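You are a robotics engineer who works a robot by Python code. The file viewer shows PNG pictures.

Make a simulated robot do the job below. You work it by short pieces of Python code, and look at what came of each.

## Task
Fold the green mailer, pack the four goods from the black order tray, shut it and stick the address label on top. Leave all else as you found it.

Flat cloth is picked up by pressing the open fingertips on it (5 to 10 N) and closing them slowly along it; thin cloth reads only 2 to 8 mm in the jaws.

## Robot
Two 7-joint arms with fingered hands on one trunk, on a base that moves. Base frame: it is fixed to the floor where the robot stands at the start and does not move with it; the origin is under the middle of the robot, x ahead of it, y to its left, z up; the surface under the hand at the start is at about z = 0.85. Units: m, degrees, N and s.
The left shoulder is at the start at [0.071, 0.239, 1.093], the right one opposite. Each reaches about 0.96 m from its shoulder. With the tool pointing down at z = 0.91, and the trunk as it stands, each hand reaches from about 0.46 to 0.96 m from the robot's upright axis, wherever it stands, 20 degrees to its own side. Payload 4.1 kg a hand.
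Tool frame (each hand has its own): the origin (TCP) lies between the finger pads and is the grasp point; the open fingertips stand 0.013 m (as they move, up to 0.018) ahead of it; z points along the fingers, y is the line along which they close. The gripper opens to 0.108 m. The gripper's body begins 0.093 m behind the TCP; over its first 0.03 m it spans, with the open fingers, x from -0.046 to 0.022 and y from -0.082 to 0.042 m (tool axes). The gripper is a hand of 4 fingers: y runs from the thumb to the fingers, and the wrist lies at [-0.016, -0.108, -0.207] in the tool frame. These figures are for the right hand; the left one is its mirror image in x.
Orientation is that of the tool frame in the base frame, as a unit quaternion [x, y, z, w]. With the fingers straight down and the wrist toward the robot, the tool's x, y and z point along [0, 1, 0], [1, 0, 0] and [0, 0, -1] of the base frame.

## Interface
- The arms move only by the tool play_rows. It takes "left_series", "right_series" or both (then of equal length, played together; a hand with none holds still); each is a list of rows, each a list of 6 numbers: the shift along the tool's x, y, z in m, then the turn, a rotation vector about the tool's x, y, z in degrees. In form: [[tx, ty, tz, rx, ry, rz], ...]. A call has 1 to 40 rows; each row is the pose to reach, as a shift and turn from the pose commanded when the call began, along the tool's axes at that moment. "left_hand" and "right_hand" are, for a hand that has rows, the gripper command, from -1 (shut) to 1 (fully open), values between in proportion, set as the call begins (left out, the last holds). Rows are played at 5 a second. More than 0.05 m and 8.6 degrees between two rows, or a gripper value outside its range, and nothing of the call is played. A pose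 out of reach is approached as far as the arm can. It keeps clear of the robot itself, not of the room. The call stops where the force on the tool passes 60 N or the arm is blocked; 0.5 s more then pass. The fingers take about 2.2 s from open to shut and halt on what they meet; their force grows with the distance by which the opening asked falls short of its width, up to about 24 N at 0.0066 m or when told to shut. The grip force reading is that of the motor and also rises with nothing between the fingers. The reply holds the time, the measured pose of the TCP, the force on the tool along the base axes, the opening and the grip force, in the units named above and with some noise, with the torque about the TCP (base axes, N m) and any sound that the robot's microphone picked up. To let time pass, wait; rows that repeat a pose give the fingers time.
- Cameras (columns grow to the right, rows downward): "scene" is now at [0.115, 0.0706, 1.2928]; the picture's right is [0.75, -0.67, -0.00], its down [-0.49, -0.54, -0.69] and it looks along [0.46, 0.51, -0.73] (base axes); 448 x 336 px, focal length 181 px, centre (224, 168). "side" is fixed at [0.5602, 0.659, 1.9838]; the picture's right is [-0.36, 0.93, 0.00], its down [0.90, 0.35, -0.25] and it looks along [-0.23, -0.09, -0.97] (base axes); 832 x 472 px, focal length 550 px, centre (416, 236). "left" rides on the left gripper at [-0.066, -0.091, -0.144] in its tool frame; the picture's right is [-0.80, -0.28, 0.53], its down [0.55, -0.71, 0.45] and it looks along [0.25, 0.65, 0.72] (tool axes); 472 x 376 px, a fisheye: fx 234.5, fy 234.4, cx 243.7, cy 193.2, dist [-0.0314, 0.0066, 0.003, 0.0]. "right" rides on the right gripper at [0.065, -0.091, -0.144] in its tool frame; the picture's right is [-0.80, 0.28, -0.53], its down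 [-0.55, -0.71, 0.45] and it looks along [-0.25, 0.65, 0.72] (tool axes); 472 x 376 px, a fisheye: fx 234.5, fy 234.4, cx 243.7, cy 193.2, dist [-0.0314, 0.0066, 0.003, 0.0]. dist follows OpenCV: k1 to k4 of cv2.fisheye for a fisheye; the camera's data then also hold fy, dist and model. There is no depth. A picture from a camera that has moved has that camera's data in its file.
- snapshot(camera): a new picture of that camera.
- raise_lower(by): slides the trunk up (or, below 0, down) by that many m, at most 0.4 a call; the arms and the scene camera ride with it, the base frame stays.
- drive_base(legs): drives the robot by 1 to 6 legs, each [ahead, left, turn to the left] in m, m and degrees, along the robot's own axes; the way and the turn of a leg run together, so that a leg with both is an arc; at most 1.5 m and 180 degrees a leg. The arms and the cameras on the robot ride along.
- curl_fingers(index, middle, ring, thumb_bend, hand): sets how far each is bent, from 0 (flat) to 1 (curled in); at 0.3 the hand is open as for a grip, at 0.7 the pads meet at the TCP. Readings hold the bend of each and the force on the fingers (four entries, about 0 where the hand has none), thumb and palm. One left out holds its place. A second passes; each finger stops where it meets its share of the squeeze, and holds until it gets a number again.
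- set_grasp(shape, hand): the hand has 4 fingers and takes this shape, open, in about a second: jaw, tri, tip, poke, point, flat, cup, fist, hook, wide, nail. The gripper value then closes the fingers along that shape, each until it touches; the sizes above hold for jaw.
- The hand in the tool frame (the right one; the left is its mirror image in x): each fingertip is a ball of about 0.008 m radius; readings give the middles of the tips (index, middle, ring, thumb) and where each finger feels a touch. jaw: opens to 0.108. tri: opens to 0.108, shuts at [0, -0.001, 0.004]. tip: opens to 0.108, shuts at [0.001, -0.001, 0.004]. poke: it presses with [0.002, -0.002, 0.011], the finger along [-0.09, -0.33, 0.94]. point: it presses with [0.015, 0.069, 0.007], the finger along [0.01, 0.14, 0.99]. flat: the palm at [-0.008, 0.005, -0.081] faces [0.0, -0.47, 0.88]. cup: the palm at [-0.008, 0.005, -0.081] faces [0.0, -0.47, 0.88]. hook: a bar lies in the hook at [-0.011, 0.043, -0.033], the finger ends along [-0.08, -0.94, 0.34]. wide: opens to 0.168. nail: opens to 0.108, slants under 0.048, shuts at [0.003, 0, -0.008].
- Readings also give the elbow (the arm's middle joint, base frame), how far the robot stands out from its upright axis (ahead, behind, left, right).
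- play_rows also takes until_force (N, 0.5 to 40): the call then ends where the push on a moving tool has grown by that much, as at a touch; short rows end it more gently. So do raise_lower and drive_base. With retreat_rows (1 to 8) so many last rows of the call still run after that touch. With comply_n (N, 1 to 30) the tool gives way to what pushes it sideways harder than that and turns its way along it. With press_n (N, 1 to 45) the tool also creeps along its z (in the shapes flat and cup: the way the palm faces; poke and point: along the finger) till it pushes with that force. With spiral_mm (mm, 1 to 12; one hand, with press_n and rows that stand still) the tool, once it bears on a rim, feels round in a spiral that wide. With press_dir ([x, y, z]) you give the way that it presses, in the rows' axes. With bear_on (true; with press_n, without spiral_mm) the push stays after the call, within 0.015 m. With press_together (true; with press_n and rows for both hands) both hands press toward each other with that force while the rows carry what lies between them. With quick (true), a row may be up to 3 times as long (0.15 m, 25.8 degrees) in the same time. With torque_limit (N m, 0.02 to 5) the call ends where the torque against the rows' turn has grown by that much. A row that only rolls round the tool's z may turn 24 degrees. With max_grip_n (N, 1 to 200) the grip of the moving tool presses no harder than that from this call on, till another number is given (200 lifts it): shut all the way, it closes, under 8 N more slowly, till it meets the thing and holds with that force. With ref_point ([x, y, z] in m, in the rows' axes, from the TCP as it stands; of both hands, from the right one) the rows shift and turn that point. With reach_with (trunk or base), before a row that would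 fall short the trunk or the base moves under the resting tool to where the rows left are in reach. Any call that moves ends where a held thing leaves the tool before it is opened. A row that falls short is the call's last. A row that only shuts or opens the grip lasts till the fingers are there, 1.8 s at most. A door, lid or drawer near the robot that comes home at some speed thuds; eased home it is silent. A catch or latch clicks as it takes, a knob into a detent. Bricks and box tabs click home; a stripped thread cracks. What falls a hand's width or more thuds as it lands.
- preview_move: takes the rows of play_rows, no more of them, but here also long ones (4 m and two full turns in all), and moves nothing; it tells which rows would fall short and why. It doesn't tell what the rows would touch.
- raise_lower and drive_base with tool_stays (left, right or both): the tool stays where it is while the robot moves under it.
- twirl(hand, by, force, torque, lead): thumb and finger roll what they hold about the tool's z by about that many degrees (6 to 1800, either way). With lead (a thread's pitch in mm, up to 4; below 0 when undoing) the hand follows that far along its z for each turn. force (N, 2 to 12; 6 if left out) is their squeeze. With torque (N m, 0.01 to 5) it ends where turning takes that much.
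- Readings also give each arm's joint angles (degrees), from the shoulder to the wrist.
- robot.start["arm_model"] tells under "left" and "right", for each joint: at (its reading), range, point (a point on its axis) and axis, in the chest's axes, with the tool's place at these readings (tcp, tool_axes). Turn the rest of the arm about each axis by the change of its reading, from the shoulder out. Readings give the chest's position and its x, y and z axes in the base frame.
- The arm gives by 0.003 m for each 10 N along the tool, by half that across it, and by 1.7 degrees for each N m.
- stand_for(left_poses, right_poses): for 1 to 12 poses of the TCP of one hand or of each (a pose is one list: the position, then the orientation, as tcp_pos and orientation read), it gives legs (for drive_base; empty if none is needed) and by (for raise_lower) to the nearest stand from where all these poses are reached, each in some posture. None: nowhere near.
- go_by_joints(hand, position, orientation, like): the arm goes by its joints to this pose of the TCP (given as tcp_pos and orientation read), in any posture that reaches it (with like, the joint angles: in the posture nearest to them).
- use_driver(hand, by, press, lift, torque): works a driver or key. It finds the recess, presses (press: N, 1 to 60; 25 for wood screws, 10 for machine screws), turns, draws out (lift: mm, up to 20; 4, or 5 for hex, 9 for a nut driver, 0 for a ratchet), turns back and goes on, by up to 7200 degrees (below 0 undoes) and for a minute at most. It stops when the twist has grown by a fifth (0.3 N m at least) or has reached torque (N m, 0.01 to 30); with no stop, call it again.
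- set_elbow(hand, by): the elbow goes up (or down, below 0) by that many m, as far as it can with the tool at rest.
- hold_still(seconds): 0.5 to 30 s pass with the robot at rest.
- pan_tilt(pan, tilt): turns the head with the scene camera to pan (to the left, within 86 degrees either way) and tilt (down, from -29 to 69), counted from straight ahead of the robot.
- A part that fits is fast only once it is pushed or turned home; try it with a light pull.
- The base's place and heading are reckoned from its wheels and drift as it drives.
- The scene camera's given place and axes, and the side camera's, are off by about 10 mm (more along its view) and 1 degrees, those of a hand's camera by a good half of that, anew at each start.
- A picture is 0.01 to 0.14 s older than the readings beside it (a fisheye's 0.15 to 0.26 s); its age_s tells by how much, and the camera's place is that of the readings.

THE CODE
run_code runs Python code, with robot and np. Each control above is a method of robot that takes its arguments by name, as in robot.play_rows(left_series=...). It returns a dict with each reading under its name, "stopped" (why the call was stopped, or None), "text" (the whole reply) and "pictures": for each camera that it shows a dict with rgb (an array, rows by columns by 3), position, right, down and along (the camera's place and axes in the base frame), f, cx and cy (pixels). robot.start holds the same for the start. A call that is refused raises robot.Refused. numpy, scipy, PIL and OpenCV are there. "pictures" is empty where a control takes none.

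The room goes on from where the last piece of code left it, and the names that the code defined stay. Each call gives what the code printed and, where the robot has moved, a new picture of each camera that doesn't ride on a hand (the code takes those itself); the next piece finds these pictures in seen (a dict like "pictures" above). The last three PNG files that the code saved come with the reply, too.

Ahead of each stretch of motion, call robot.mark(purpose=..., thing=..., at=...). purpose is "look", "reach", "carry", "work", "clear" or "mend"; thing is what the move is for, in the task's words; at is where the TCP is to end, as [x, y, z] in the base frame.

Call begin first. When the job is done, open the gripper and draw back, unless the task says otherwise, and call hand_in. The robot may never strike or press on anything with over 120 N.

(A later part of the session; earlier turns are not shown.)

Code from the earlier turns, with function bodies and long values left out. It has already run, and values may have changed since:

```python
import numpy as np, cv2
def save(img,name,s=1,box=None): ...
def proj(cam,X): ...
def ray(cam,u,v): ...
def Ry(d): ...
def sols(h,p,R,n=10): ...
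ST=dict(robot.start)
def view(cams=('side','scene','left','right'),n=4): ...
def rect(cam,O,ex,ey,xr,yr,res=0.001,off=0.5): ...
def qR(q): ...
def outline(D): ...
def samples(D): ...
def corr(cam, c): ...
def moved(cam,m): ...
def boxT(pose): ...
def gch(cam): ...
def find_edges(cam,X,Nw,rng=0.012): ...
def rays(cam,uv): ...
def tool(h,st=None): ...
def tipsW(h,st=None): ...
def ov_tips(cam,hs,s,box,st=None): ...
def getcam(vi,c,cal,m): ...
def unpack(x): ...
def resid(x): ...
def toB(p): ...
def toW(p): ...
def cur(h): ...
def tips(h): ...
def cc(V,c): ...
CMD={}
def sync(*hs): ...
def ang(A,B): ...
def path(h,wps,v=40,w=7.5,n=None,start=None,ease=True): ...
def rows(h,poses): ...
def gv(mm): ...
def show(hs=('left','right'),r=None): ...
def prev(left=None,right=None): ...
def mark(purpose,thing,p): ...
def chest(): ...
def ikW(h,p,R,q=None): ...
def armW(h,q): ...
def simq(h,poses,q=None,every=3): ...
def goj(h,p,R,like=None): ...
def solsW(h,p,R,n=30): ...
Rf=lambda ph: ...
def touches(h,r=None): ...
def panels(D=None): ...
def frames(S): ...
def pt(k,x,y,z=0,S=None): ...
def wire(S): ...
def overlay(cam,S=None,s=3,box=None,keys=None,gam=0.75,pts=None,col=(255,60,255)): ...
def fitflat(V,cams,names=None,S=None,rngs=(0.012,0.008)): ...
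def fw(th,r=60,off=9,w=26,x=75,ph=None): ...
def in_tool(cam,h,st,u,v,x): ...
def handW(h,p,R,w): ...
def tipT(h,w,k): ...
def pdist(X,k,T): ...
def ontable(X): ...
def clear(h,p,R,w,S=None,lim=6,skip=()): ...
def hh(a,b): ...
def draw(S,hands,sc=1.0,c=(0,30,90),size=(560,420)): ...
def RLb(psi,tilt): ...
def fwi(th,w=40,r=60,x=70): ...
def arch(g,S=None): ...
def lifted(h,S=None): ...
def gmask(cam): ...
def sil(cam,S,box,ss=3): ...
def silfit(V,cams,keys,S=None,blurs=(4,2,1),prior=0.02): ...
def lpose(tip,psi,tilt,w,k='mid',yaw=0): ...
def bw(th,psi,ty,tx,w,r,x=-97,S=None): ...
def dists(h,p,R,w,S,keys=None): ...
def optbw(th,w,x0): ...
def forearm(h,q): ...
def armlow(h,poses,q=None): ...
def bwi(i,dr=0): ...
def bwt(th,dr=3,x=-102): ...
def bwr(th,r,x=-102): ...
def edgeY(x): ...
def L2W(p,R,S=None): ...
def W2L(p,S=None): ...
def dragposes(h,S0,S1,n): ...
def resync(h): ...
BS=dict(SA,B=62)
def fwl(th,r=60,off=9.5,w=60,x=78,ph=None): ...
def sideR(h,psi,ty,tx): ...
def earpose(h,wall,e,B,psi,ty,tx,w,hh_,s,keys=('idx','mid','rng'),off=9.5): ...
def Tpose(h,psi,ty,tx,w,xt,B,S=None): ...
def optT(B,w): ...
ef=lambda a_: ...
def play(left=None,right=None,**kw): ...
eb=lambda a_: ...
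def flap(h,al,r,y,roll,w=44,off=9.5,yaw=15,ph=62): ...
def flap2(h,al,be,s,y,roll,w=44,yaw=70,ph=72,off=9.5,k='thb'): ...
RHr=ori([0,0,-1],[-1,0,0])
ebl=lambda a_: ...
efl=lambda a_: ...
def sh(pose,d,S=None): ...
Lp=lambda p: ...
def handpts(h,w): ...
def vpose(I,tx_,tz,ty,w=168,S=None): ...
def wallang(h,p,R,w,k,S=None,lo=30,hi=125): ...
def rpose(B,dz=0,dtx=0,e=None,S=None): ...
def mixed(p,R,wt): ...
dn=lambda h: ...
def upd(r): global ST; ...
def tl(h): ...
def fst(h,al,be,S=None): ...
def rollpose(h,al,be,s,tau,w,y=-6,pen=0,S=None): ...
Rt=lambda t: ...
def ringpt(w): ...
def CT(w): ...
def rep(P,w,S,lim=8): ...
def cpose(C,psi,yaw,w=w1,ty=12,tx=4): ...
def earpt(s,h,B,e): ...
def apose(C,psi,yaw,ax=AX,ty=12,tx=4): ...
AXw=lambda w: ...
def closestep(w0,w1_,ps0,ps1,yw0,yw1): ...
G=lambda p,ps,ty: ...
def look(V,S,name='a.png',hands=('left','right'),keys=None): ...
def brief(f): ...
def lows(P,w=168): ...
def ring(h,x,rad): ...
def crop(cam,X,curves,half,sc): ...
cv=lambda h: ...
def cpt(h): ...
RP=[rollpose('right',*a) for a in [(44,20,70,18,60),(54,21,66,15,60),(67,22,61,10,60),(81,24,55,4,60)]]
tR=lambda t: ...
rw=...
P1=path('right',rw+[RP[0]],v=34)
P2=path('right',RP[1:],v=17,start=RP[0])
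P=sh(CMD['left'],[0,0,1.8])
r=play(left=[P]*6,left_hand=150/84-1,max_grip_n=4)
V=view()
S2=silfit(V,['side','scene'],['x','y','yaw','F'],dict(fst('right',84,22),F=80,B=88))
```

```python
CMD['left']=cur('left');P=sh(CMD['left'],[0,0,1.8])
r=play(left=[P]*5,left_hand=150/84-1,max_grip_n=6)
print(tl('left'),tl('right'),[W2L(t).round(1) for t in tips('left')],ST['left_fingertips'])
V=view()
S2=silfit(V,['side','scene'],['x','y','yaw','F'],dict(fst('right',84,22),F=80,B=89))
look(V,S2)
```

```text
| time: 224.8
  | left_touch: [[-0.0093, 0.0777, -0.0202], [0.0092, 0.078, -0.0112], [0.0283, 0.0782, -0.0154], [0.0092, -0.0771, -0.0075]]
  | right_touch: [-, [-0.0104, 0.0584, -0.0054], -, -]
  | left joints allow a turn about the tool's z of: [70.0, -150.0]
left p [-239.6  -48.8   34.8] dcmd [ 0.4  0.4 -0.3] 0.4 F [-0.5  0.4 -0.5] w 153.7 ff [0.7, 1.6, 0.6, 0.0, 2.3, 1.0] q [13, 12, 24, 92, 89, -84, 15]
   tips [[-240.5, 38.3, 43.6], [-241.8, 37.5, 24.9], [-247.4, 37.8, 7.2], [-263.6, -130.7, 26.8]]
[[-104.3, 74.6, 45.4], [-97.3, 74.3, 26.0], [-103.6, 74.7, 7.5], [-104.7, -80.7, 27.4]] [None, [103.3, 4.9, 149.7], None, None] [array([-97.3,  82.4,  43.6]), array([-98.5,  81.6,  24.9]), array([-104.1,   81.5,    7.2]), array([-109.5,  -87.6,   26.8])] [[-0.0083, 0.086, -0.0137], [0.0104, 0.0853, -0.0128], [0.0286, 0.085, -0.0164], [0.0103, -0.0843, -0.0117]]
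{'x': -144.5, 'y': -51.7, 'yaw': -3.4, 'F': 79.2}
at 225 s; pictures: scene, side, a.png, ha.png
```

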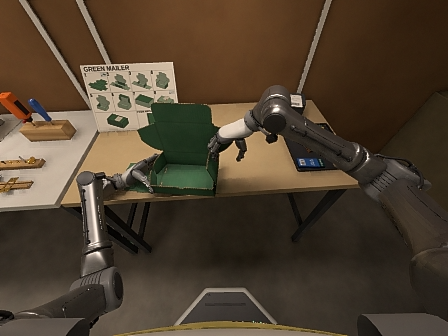

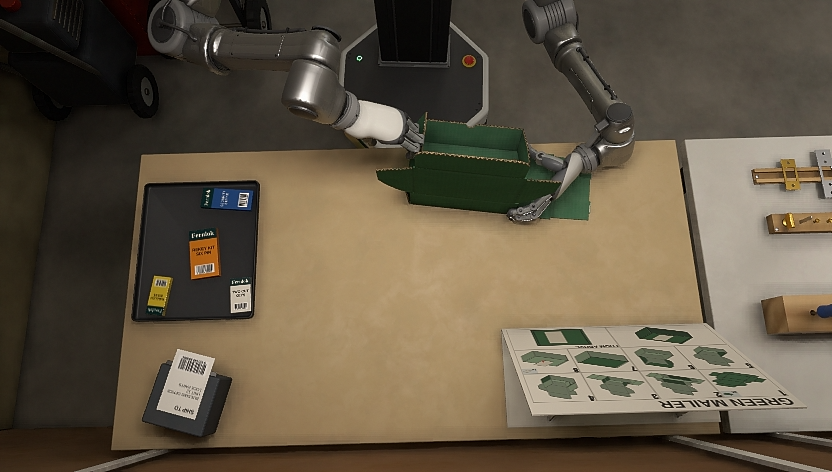

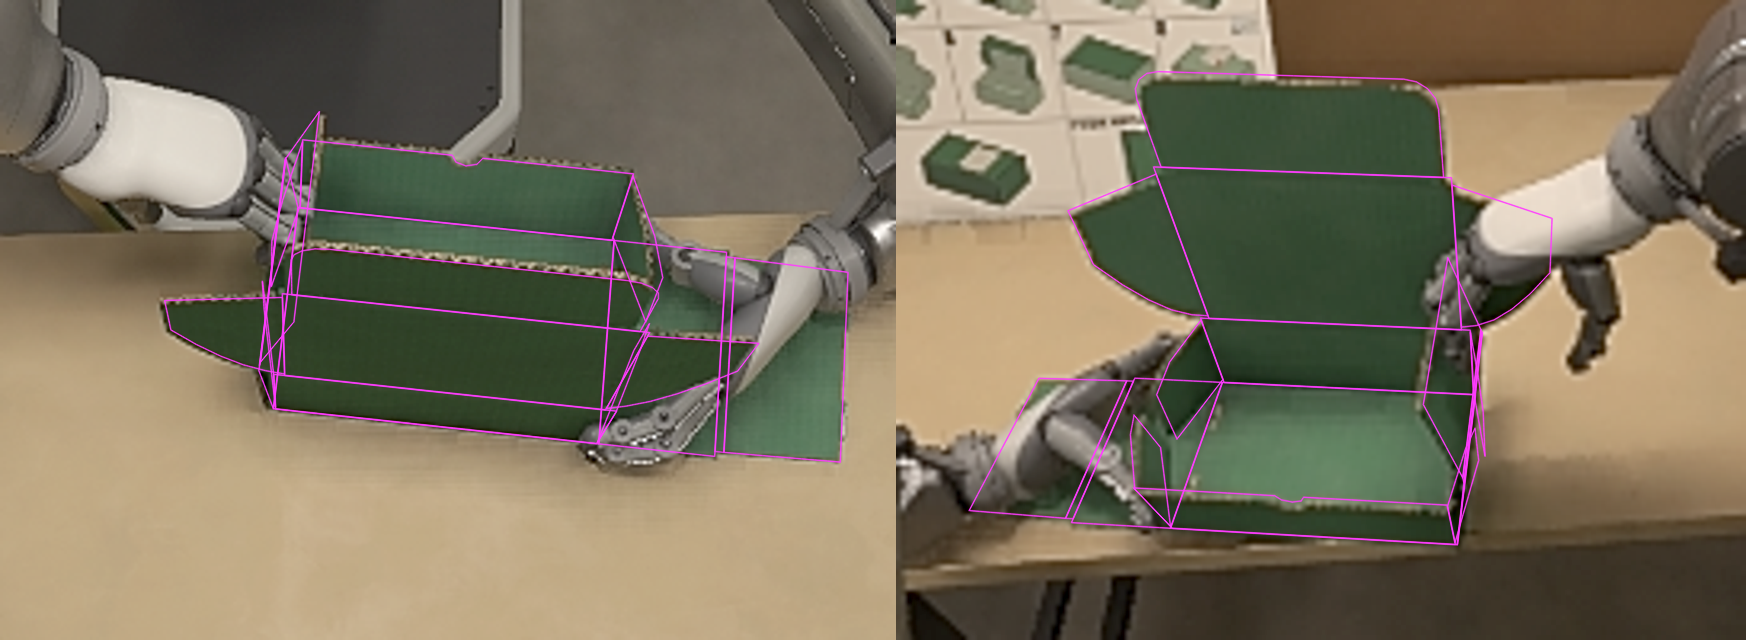

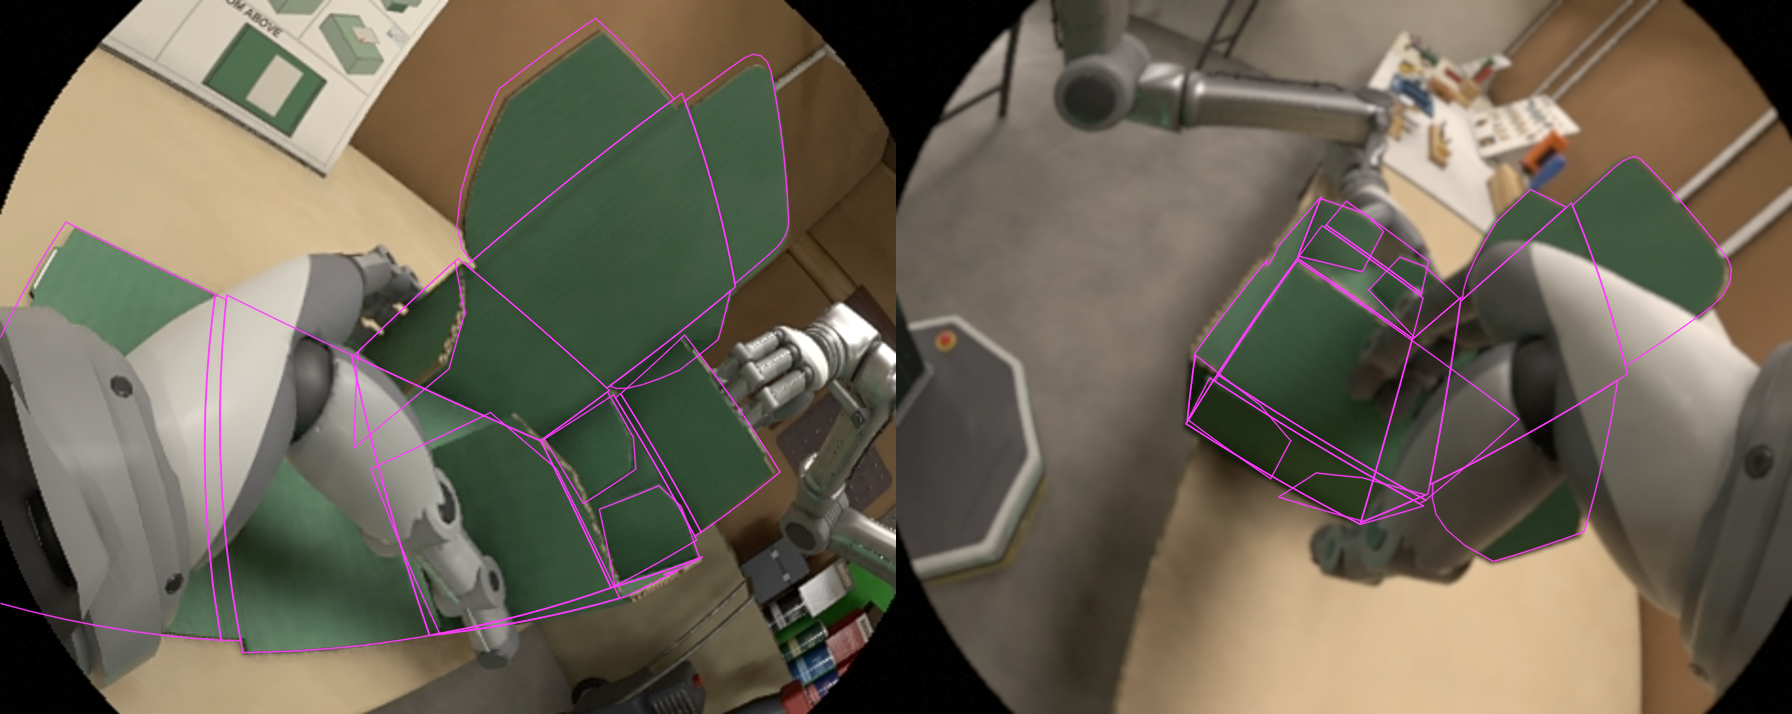

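```python
BS.update(x=-144.6,y=-51.5,yaw=-3.4,B=90,F=79)
print(W2L(CMD['right'][0]),tl('right'))
for a in [(84,22,56,4,60),(89.5,22,56,3,60),(89.5,30,55,3,60)]:
    P=rollpose('right',*a);print(a,W2L(P[0]).round(1),rollpose.last)
PR=path('right',[P],n=4,ease=False)
mark('work','green mailer',P[0])
r=play(left=[CMD['left']]*6,right=PR,left_hand=145/84-1)
print(tl('left'),tl('right'),[W2L(t).round(1) for t in tips('left')],ST['left_fingertips'])
V=view()
S2=silfit(V,['side','scene'],['x','y','yaw','F'],dict(fst('right',89.5,30),F=85,B=90))
look(V,S2)
```

```text
[157.59691704  -5.09008893 140.7       ] [None, [99.1, 5.5, 149.7], None, None]
(84, 22, 56, 4, 60) [157.   -6.  144.1] ('mid1', 74)
(89.5, 22, 56, 3, 60) [142.1  -6.  144.5] ('mid1', 74)
(89.5, 30, 55, 3, 60) [131.8  -6.  140.8] ('mid1', 74)
  | time: 226.5
  | left_touch: [[-0.0084, 0.0759, -0.018], [0.0098, 0.0764, -0.0097], [0.0283, 0.077, -0.0148], [0.0084, -0.0762, -0.0054]]
  | right_touch: [-, [-0.01, 0.0584, -0.0027], -, -]
  | left joints allow a turn about the tool's z of: [70.0, -150.0]
  | right joints allow a turn about the tool's z of: [90.0, -180.0]
left p [-239.6  -48.9   34.7] dcmd [-0.  -0.1 -0.1] 0.0 F [0.8 0.1 0.4] w 152.2 ff [0.4, 1.6, 1.1, 0.0, 2.1, 1.1] q [13, 12, 24, 92, 89, -84, 15]
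   tips [[-240.1, 35.4, 44.5], [-240.7, 36.0, 25.0], [-245.9, 35.3, 7.9], [-261.4, -127.4, 27.1]]
right p [-14.1 -65.8 140.5] dcmd [-0.8 -0.5 -0.3] 0.3 F [ 1.1 -0.5  1.3] w 59.3 ff [0.0, 1.0, 0.0, 0.0, 0.0, 0.0] q [53, 35, -45, 115, 75, -74, -9]
   tips [[-51.6, -72.8, 138.8], [-52.2, -53.7, 137.8], [-50.7, -35.5, 142.8], [23.4, -63.7, 135.3]]
[[-106.2, 74.0, 44.2], [-99.9, 73.9, 25.2], [-106.9, 74.8, 7.3], [-107.0, -78.6, 27.8]] [None, [72.8, 3.1, 146.3], None, None] [array([-100.5,   81.1,   44.5]), array([-101.1,   81.6,   25. ]), array([-106.2,   80.6,    7.9]), array([-112.1,  -82.7,   27.1])] [[-0.0094, 0.0833, -0.013], [0.0101, 0.084, -0.0115], [0.0276, 0.0828, -0.0146], [0.0097, -0.0807, -0.01]]
{'x': -143.1, 'y': -51.4, 'yaw': -2.7, 'F': 82.3}
at 226 s; pictures: scene, side, a.png, ha.png
```

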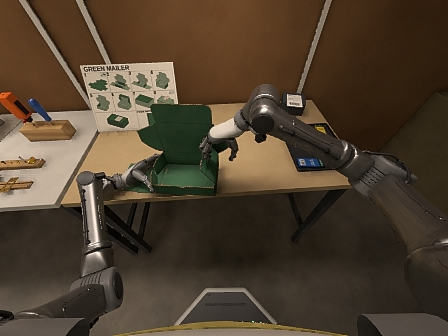

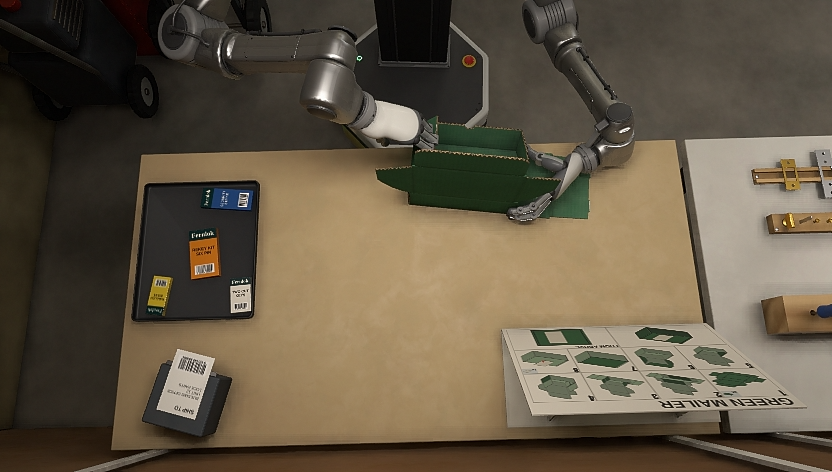

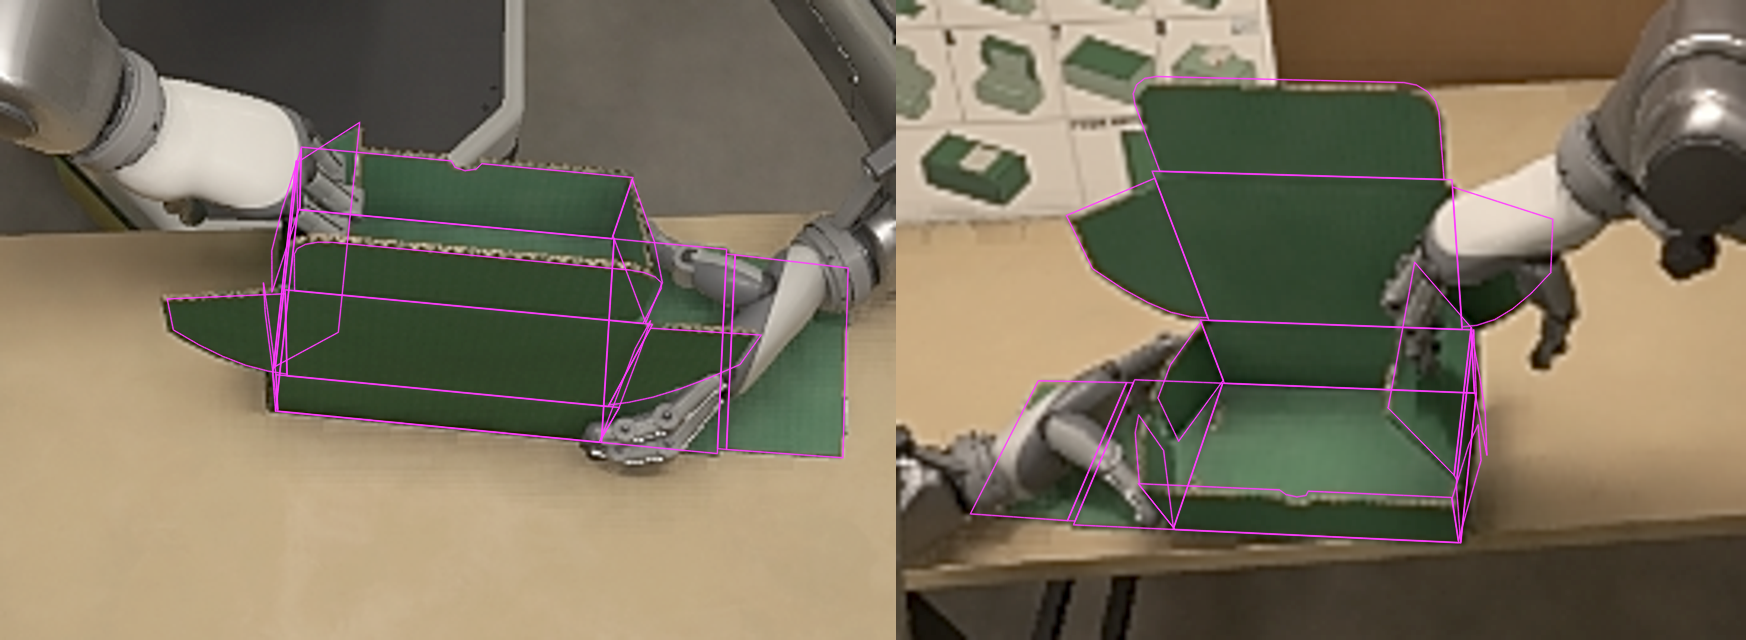

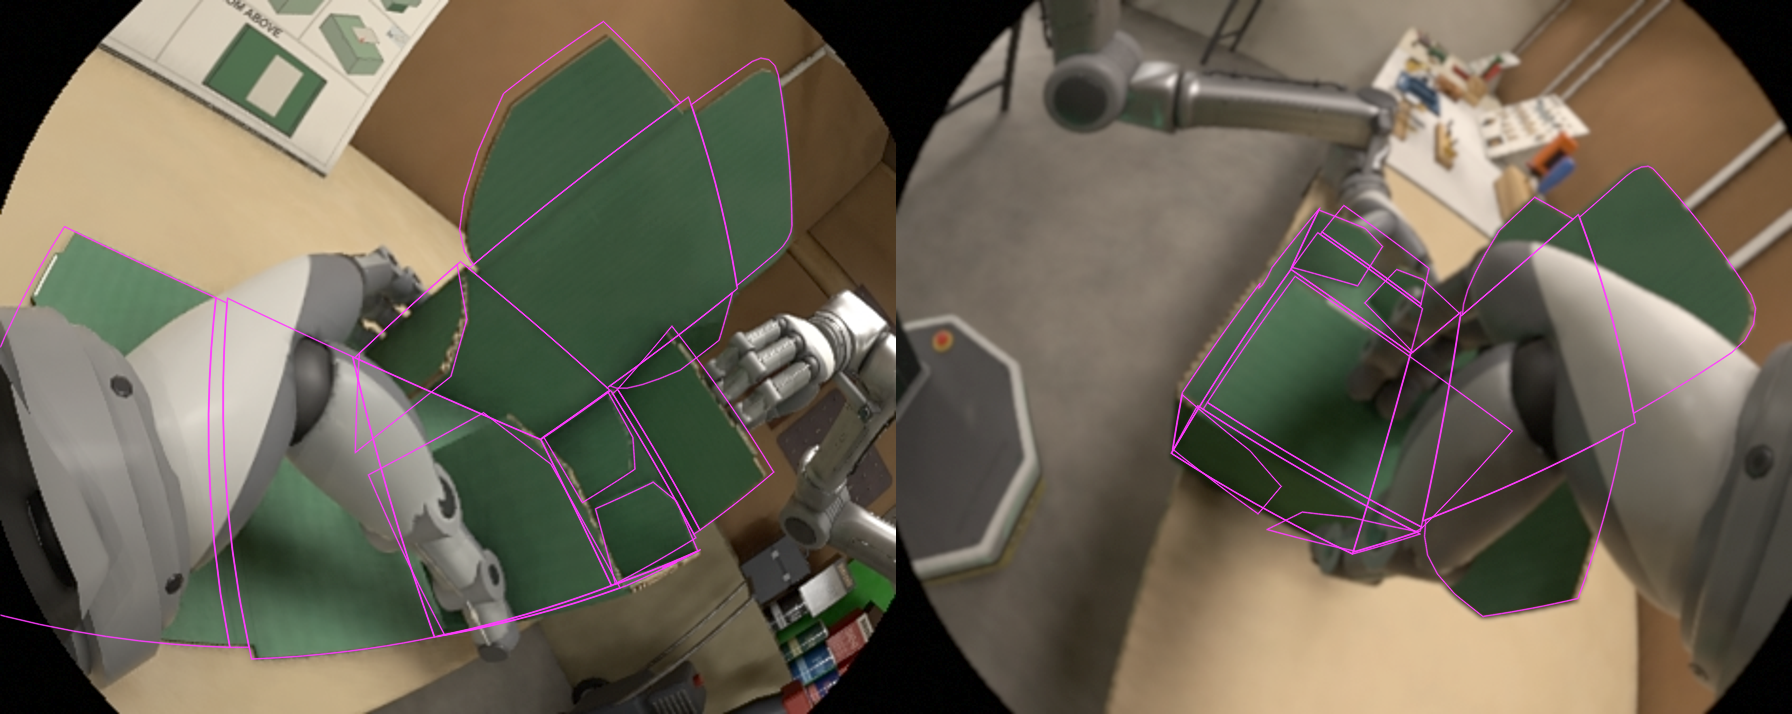

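```python
BS.update(x=-143.4,y=-51.6,yaw=-3.0,B=90.5,F=81)
P=rollpose('right',90,42,54,2,60);print(W2L(P[0]),rollpose.last)
PR=path('right',[P],n=5,ease=False)
mark('work','green mailer',P[0])
r=play(left=[CMD['left']]*5,right=PR,left_hand=140.5/84-1)
print(tl('left'),tl('right'),[W2L(t).round(1) for t in tips('left')],ST['left_fingertips'])
V=view()
S2=silfit(V,['side','scene'],['x','y','yaw','F'],dict(fst('right',90,42),F=86,B=91))
look(V,S2)
```

```text
[117.20727861  -6.         133.39214368] ('idxT', 54)
  | time: 228.0
  | left_touch: [[-0.0091, 0.075, -0.0152], [0.0099, 0.0764, -0.0099], [0.0282, 0.0764, -0.0141], [0.0086, -0.0773, -0.0044]]
  | right_touch: [-, [-0.0089, 0.0573, -0.0021], -, -]
  | left joints allow a turn about the tool's z of: [70.0, -150.0]
  | right joints allow a turn about the tool's z of: [90.0, -180.0]
left p [-239.9  -49.1   34.6] dcmd [-0.3 -0.2 -0.1] 0.0 F [-1.7  1.   0.3] w 150.9 ff [0.7, 1.4, 1.1, 0.0, 2.9, 1.2] q [13, 12, 24, 92, 89, -84, 15]
   tips [[-238.9, 35.0, 44.0], [-239.2, 33.6, 24.9], [-245.8, 34.7, 7.9], [-262.5, -126.6, 27.9]]
right p [-26.6 -64.8 133.3] dcmd [ 0.  -1.1 -0.1] 0.1 F [ 0.8 -0.5  0.7] w 59.4 ff [0.0, 1.2, 0.0, 0.0, 0.0, 0.0] q [54, 33, -46, 114, 74, -74, -8]
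   tips [[-64.1, -71.8, 131.0], [-64.7, -52.6, 129.9], [-63.2, -34.5, 134.9], [11.0, -62.7, 128.8]]
[[-104.3, 73.4, 44.5], [-101.0, 74.4, 25.0], [-107.3, 74.7, 7.3], [-108.2, -79.2, 27.4]] [None, [60.1, 1.9, 137.4], None, None] [array([-99.9,  81.4,  44. ]), array([-100.1,   80. ,   24.9]), array([-106.8,   80.8,    7.9]), array([-115. ,  -81.2,   27.9])] [[-0.0091, 0.0833, -0.0114], [0.0099, 0.0821, -0.0094], [0.0275, 0.0825, -0.0142], [0.0089, -0.0798, -0.0111]]
{'x': -142.1, 'y': -51.1, 'yaw': -1.9, 'F': 82.2}
at 228 s; pictures: scene, side, a.png, ha.png
```

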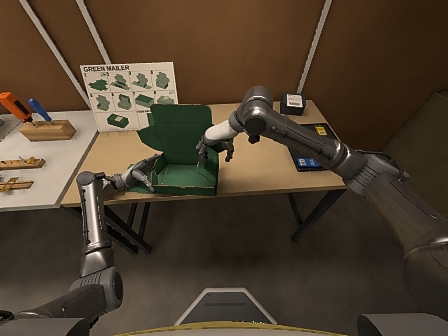

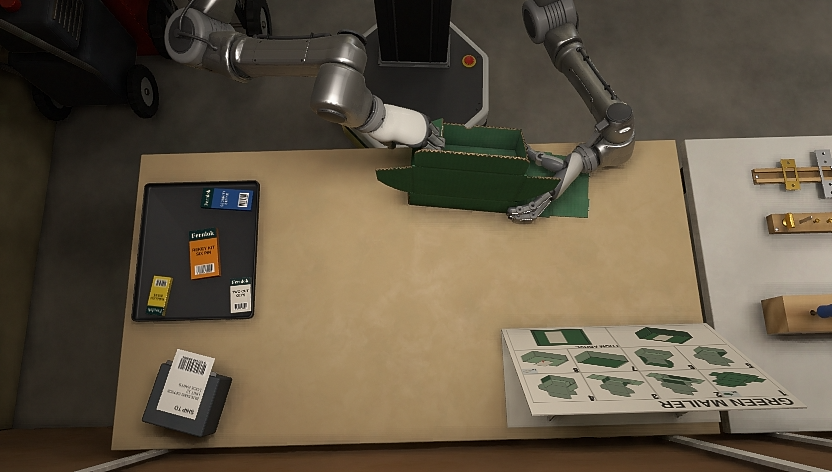

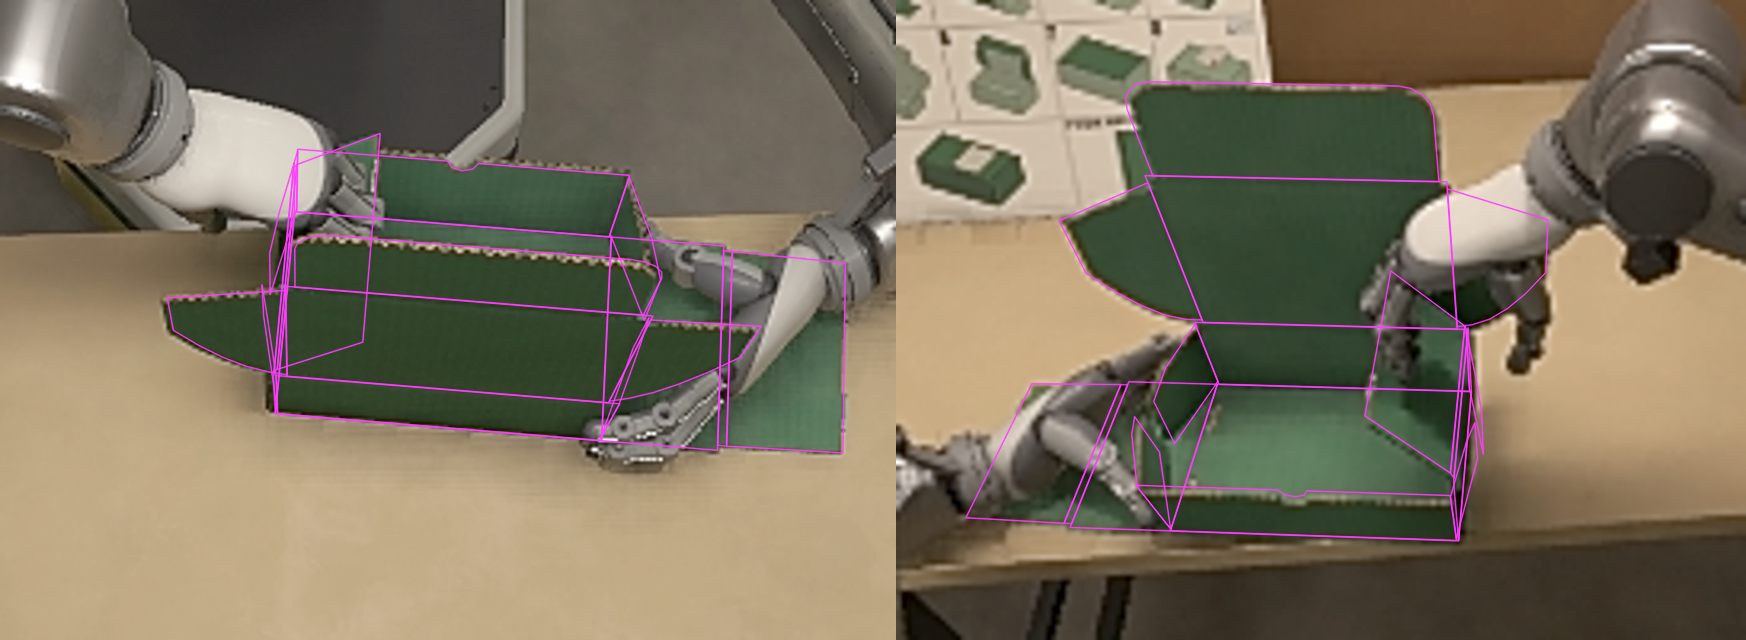

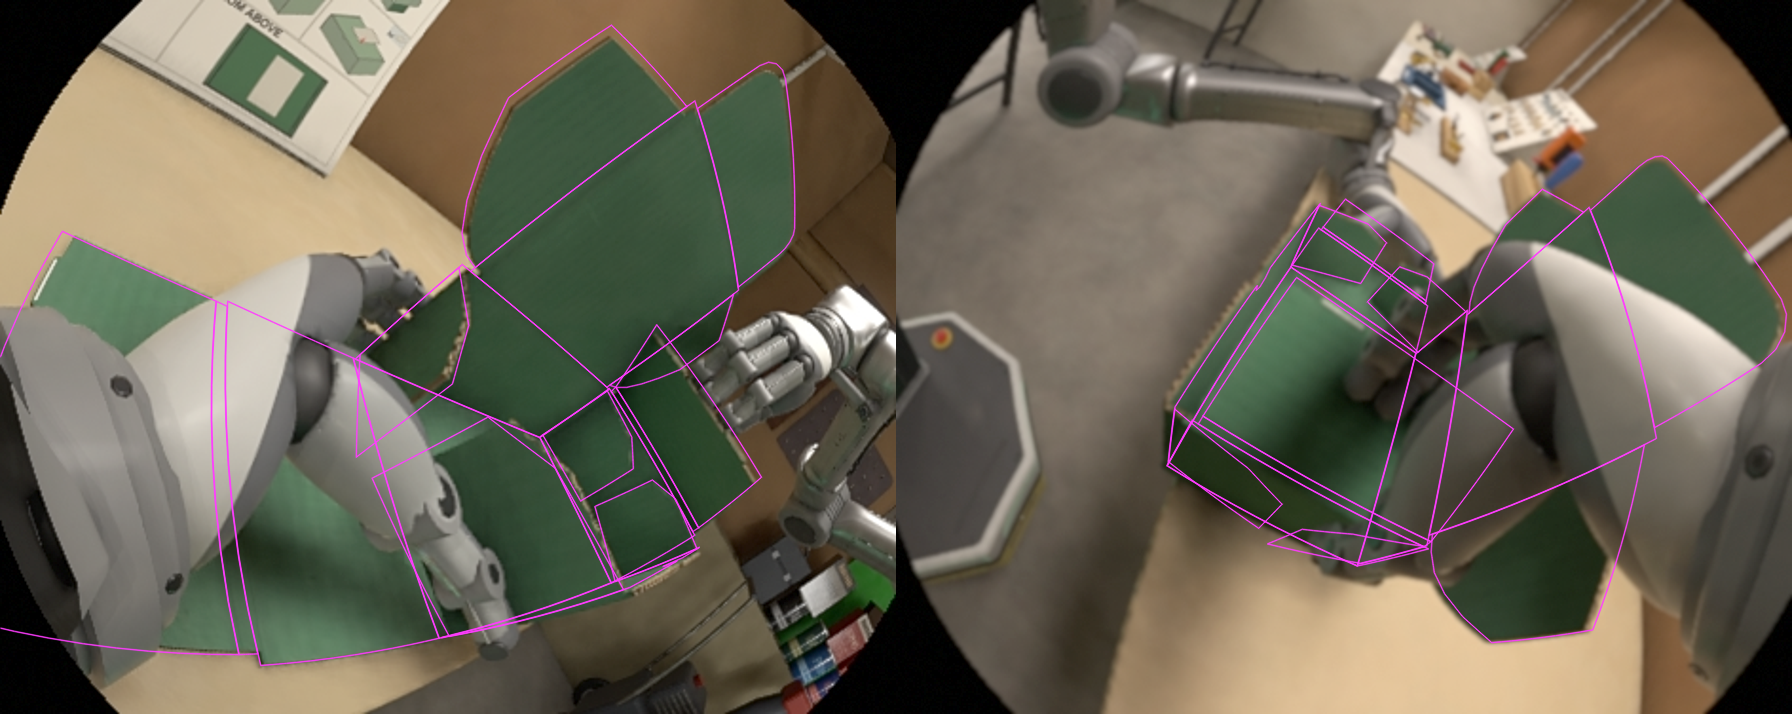

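```python
BS.update(x=-142.3,y=-51.2,yaw=-2.1,B=91,F=81)
RP=[rollpose('right',90,b,s,t,60,y=-7) for b,s,t in((56,53.5,1.5),(70,52.5,1),(85,51,0),(102,49,0))]
for P in RP: print(W2L(P[0]).round(1))
PR=path('right',RP,v=10,ease=False)
mark('work','green mailer',RP[-1][0])
r=play(left=[sh(CMD['left'],[0,0,-1.5]),sh(CMD['left'],[0,0,-3])],right=PR)
print(tl('left'),tl('right'),[W2L(t).round(1) for t in tips('left')],ST['left_fingertips'])
V=view()
S2=silfit(V,['side','scene'],['x','y','yaw','F'],dict(fst('right',90,102),F=82,B=90))
look(V,S2)
```

```text
[106.6  -7.  124.7]
[ 98.9  -7.  113.5]
[ 94.4  -7.  100.9]
[94.  -7.  85.2]
  | time: 229.7
  | left_touch: [[-0.0086, 0.0745, -0.0153], [0.0103, 0.076, -0.0091], -, [0.0077, -0.0767, -0.0021]]
  | right_touch: [-, [-0.012, 0.0371, 0.013], -, -]
  | left joints allow a turn about the tool's z of: [70.0, -150.0]
  | right joints allow a turn about the tool's z of: [100.0, -170.0]
left p [-239.4  -49.2   34.5] dcmd [ 0.5 -0.2  2.9] 0.4 F [-0.7 -0.3  5.7] w 149.2 ff [1.3, 1.4, 0.1, 0.0, 2.6, 3.3] q [13, 12, 24, 92, 89, -84, 15]
   tips [[-238.6, 33.9, 44.7], [-238.7, 33.4, 24.7], [-245.8, 35.2, 7.3], [-259.4, -127.3, 26.7]]
right p [-48.  -61.6  87.1] dcmd [0.6 0.  1.9] 0.3 F [-1.2 -0.8  2. ] w 59.9 ff [0.0, 2.5, 0.1, 0.0, 0.0, 0.0] q [53, 29, -51, 108, 70, -72, -11]
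   tips [[-87.1, -69.3, 83.0], [-85.0, -50.4, 82.8], [-85.3, -32.1, 87.4], [-10.3, -58.6, 83.9]]
[[-103.8, 74.0, 43.8], [-99.8, 74.9, 24.3], None, [-107.6, -77.7, 28.1]] [None, [57.5, 4.9, 74.1], None, None] [array([-99.3,  81.5,  44.7]), array([-99.4,  81. ,  24.7]), array([-106.6,   82.6,    7.3]), array([-114.3,  -80.3,   26.7])] [[-0.01, 0.0823, -0.0117], [0.0099, 0.0821, -0.0094], [0.028, 0.0832, -0.0146], [0.0099, -0.0799, -0.0082]]
{'x': -141.6, 'y': -51.5, 'yaw': -2.0, 'F': 85.1}
at 230 s; pictures: scene, side, a.png, ha.png
```

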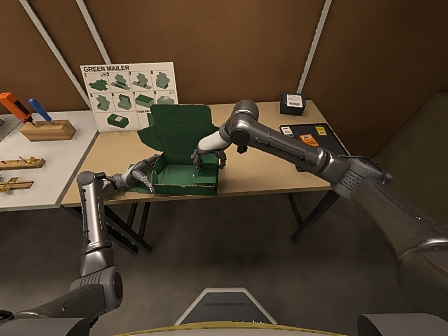

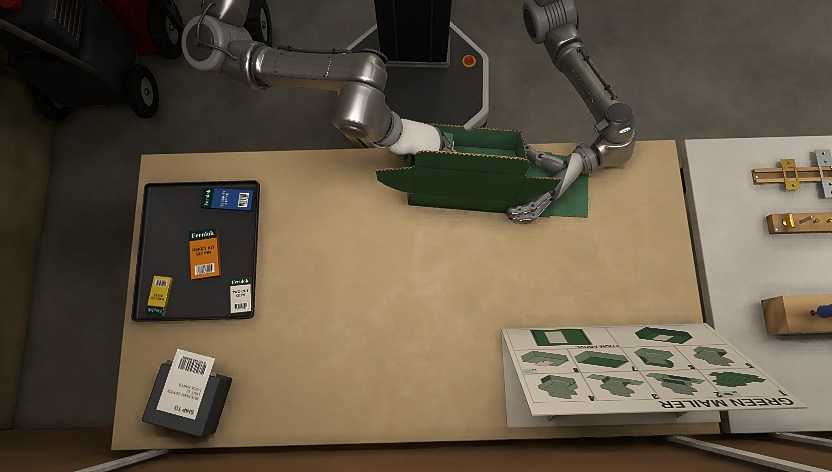

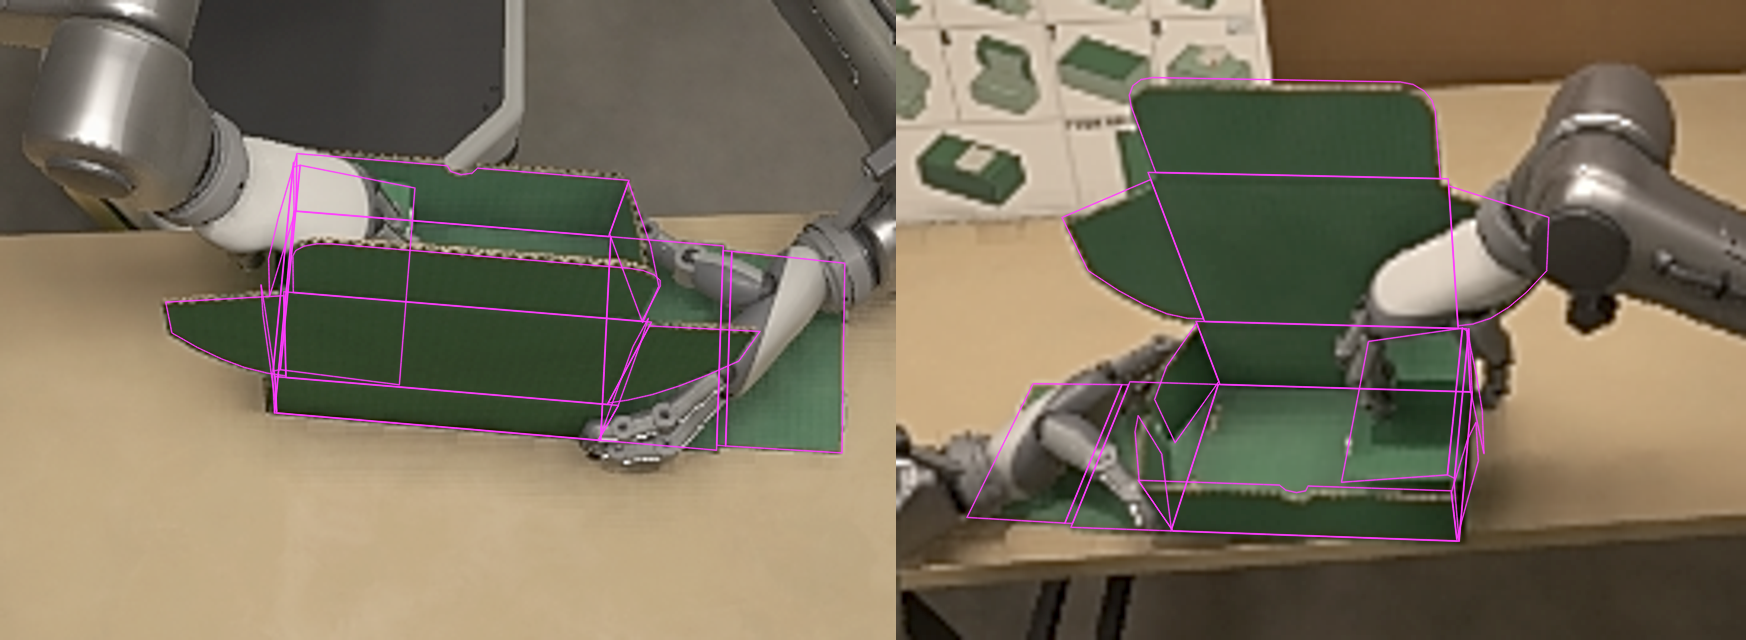

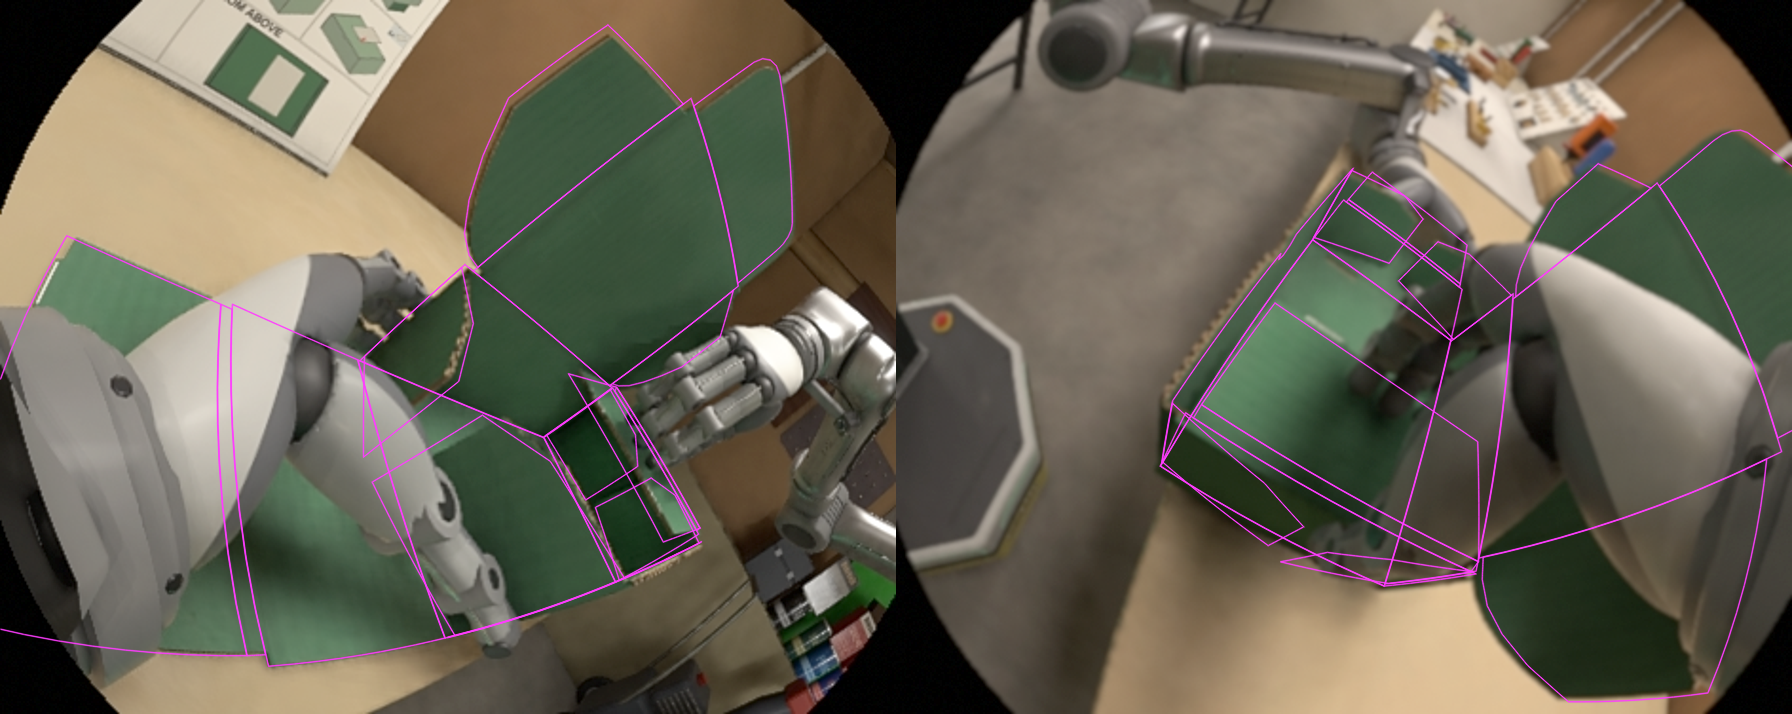

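```python
def zoom(cam,box,sc,gain=1.0,gam=0.7):
    im=np.asarray(cam['rgb'],float)[box[1]:box[3],box[0]:box[2]];im=np.clip((im*gain/255)**gam*255,0,255).astype(np.uint8)
    return cv2.resize(im,None,fx=sc,fy=sc,interpolation=cv2.INTER_CUBIC)
V=view(n=6)
a=zoom(cc(V,'left'),(270,180,400,320),5,1.5);b=zoom(cc(V,'right'),(120,140,320,340),3.5,1.5);c=zoom(cc(V,'scene'),(180,145,235,205),700/60,1.3)
save(np.hstack([a,b,c[:700]]),'z.png')
```

```text
at 230 s; pictures: z.png
```

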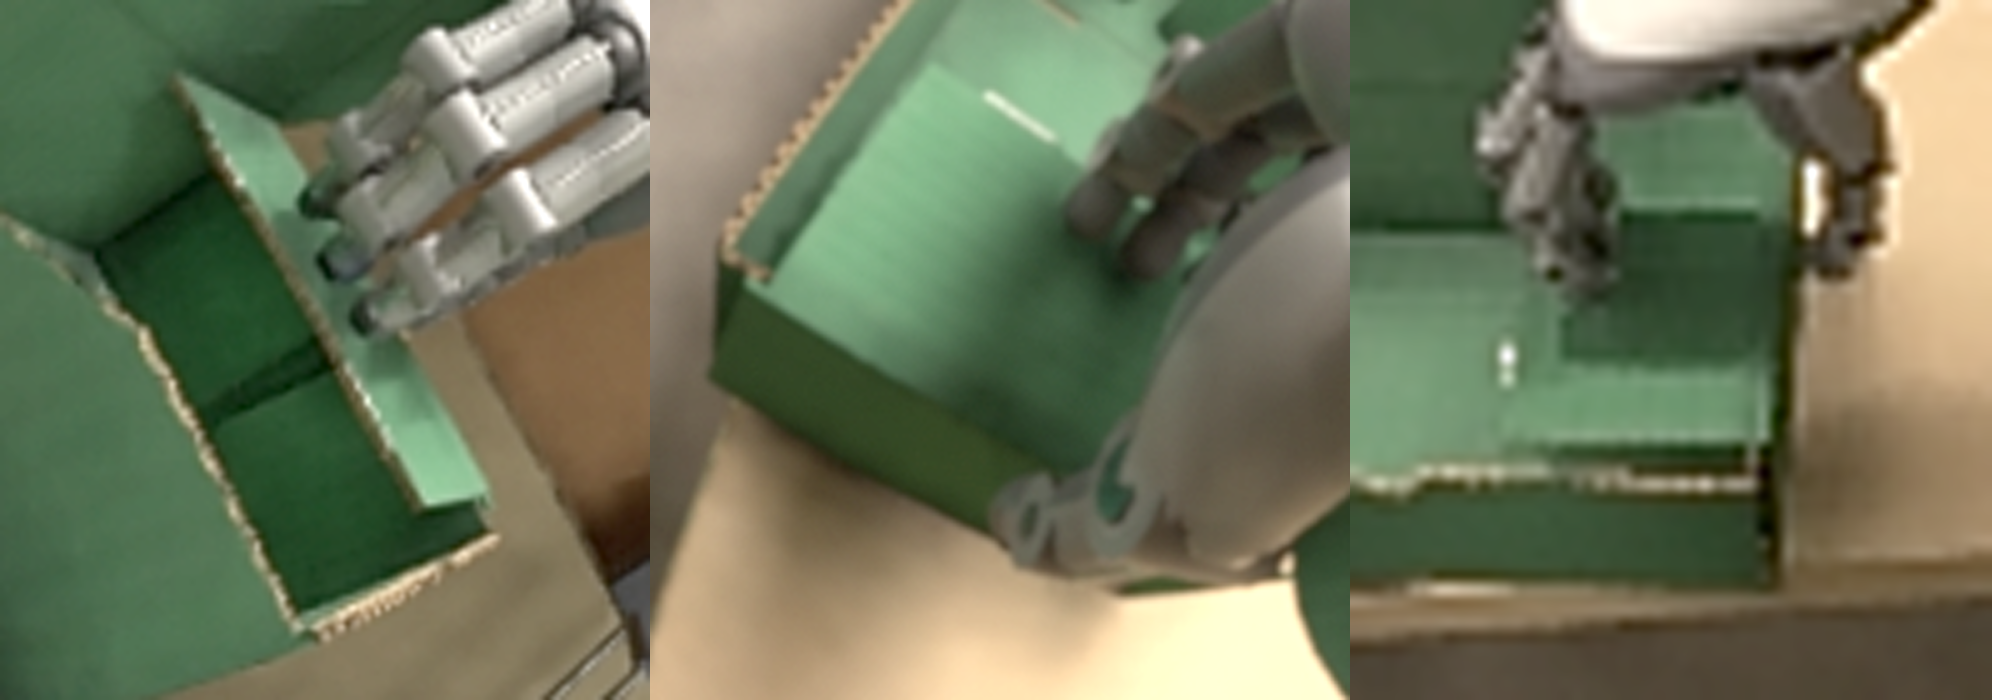

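```python
BS.update(x=-141.8,y=-51.4,yaw=-2.0,F=83.5,B=90)
cl,cr=cc(V,'left'),cc(V,'right')
def tri2(obs):
    A=np.zeros((3,3));b=np.zeros(3)
    for cam,u,v in obs:
        d=ray(cam,u,v);d=d/np.linalg.norm(d);M=np.eye(3)-np.outer(d,d);A+=M;b+=M@cam['position']
    X=np.linalg.solve(A,b);return toW(X),[round(float(np.linalg.norm(proj(cam,X)-[u,v])),1) for cam,u,v in obs]
for n,o in(('free',[(cl,353.6,281.6),(cr,199.6,157.6)]),('spine',[(cl,366.2,279),(cr,153.9,221)]),('Fcorner',[(cl,368.6,287.5),(cr,141.5,213)])):
    X,e=tri2(o);print(n,W2L(X).round(1),e)
for b,s in((102,49),(120,46),(135,44),(148,42),(156,41)):
    P=rollpose('right',90,b,s,0,60,y=-7);print(b,W2L(P[0]).round(1),rollpose.last,clear('right',*P,60,fst('right',90,b),12))
```

```text
free [ 33.4 -68.5  72.6] [0.5, 0.7]
spine [112.4 -71.   78.4] [0.4, 0.8]
Fcorner [111.3 -83.1  75.6] [0.5, 1.1]
102 [94.  -7.  85.2] ('idxT', 49) ['eFr:thbT 12', 'ir:idxT 0']
120 [99.  -7.  70.6] ('idxT', 46) ['eFr:thbT 9', 'eBr:thbT 8', 'ir:idxT 0']
135 [105.3  -7.   60.5] ('idxT', 44) ['eBr:thbT 12', 'ir:idxT 0']
148 [112.6  -7.   53.7] ('idxT', 42) ['ir:idxT 0']
156 [117.7  -7.   50.3] ('idxT', 41) ['ir:idxT 0']
at 230 s; pictures: none, as the robot has not moved
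```

```python
BS.update(x=-140.5)
RP=[rollpose('right',90,b,s,0,60,y=-7) for b,s in((118,47.5),(134,45.5),(147,44))]
mark('work','green mailer',L2W([108,-7,45],RHr)[0])
r=play(right=path('right',RP,v=10,ease=False))
print(tl('right'),ST['left_finger forces'])
if not r['stopped']:
    P=L2W([108,-7,46],RHr)
    r=play(right=path('right',[P],n=4,ease=False)+[P]*2,right_hand=-1,max_grip_n=12)
    print(tl('right'),ST['left_finger forces'],[W2L(t).round(1) for t in tips('right')])
V=view()
S2=dict(fst('right',90,180),F=85,B=90)
look(V,S2)
```

```text
| time: 231.0
  | left_touch: [[-0.0093, 0.0748, -0.0151], [0.0098, 0.0761, -0.0087], -, [0.0078, -0.0762, -0.0019]]
  | right_touch: [[0.0092, 0.0327, 0.0082], [-0.0085, 0.0341, 0.0105], -, -]
  | right joints allow a turn about the tool's z of: [110.0, -170.0]
right p [-30.6 -60.2  51.6] dcmd [-0.8  2.1 -1. ] 0.2 F [-1.4  0.3  3. ] w 59.6 ff [0.7, 2.0, 0.0, 0.0, 0.0, 0.0] q [50, 30, -52, 108, 69, -69, -14]
   tips [[-69.7, -67.9, 47.6], [-67.7, -49.0, 47.4], [-67.9, -30.7, 52.0], [7.1, -57.2, 48.3]]
[[77.4, -14.2, 43.5], [76.0, 3.5, 41.2], None, None] [1.2, 1.3, 0.3, 0.0, 2.6, 3.3]
  | time: 232.7
  | left_touch: [[-0.0099, 0.074, -0.0156], [0.0106, 0.0758, -0.0091], -, [0.0089, -0.0759, -0.0024]]
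  | right_touch: [-, [-0.0098, 0.0317, 0.0078], [-0.0285, 0.0294, 0.0043], -]
  | right joints allow a turn about the tool's z of: [110.0, -170.0]
right p [-33.8 -64.   48.3] dcmd [-1.  -1.8  2.3] 0.5 F [-0.   0.5  2.9] w 48.0 ff [0.2, 1.3, 0.4, 0.0, 0.0, 0.0] q [49, 30, -52, 108, 68, -69, -14]
   tips [[-73.0, -71.3, 44.2], [-70.3, -52.4, 44.9], [-68.3, -34.0, 48.7], [-10.2, -62.5, 45.6]]
[None, [75.4, 1.2, 40.5], [78.0, 19.9, 44.0], None] [1.4, 1.4, 0.1, 0.0, 2.9, 3.2] [array([ 68.2, -17.5,  44.2]), array([70.2,  1.5, 44.9]), array([71.5, 19.9, 48.7]), array([130.6,  -6.6,  45.6])]
at 234 s; pictures: scene, side, a.png, ha.png
```

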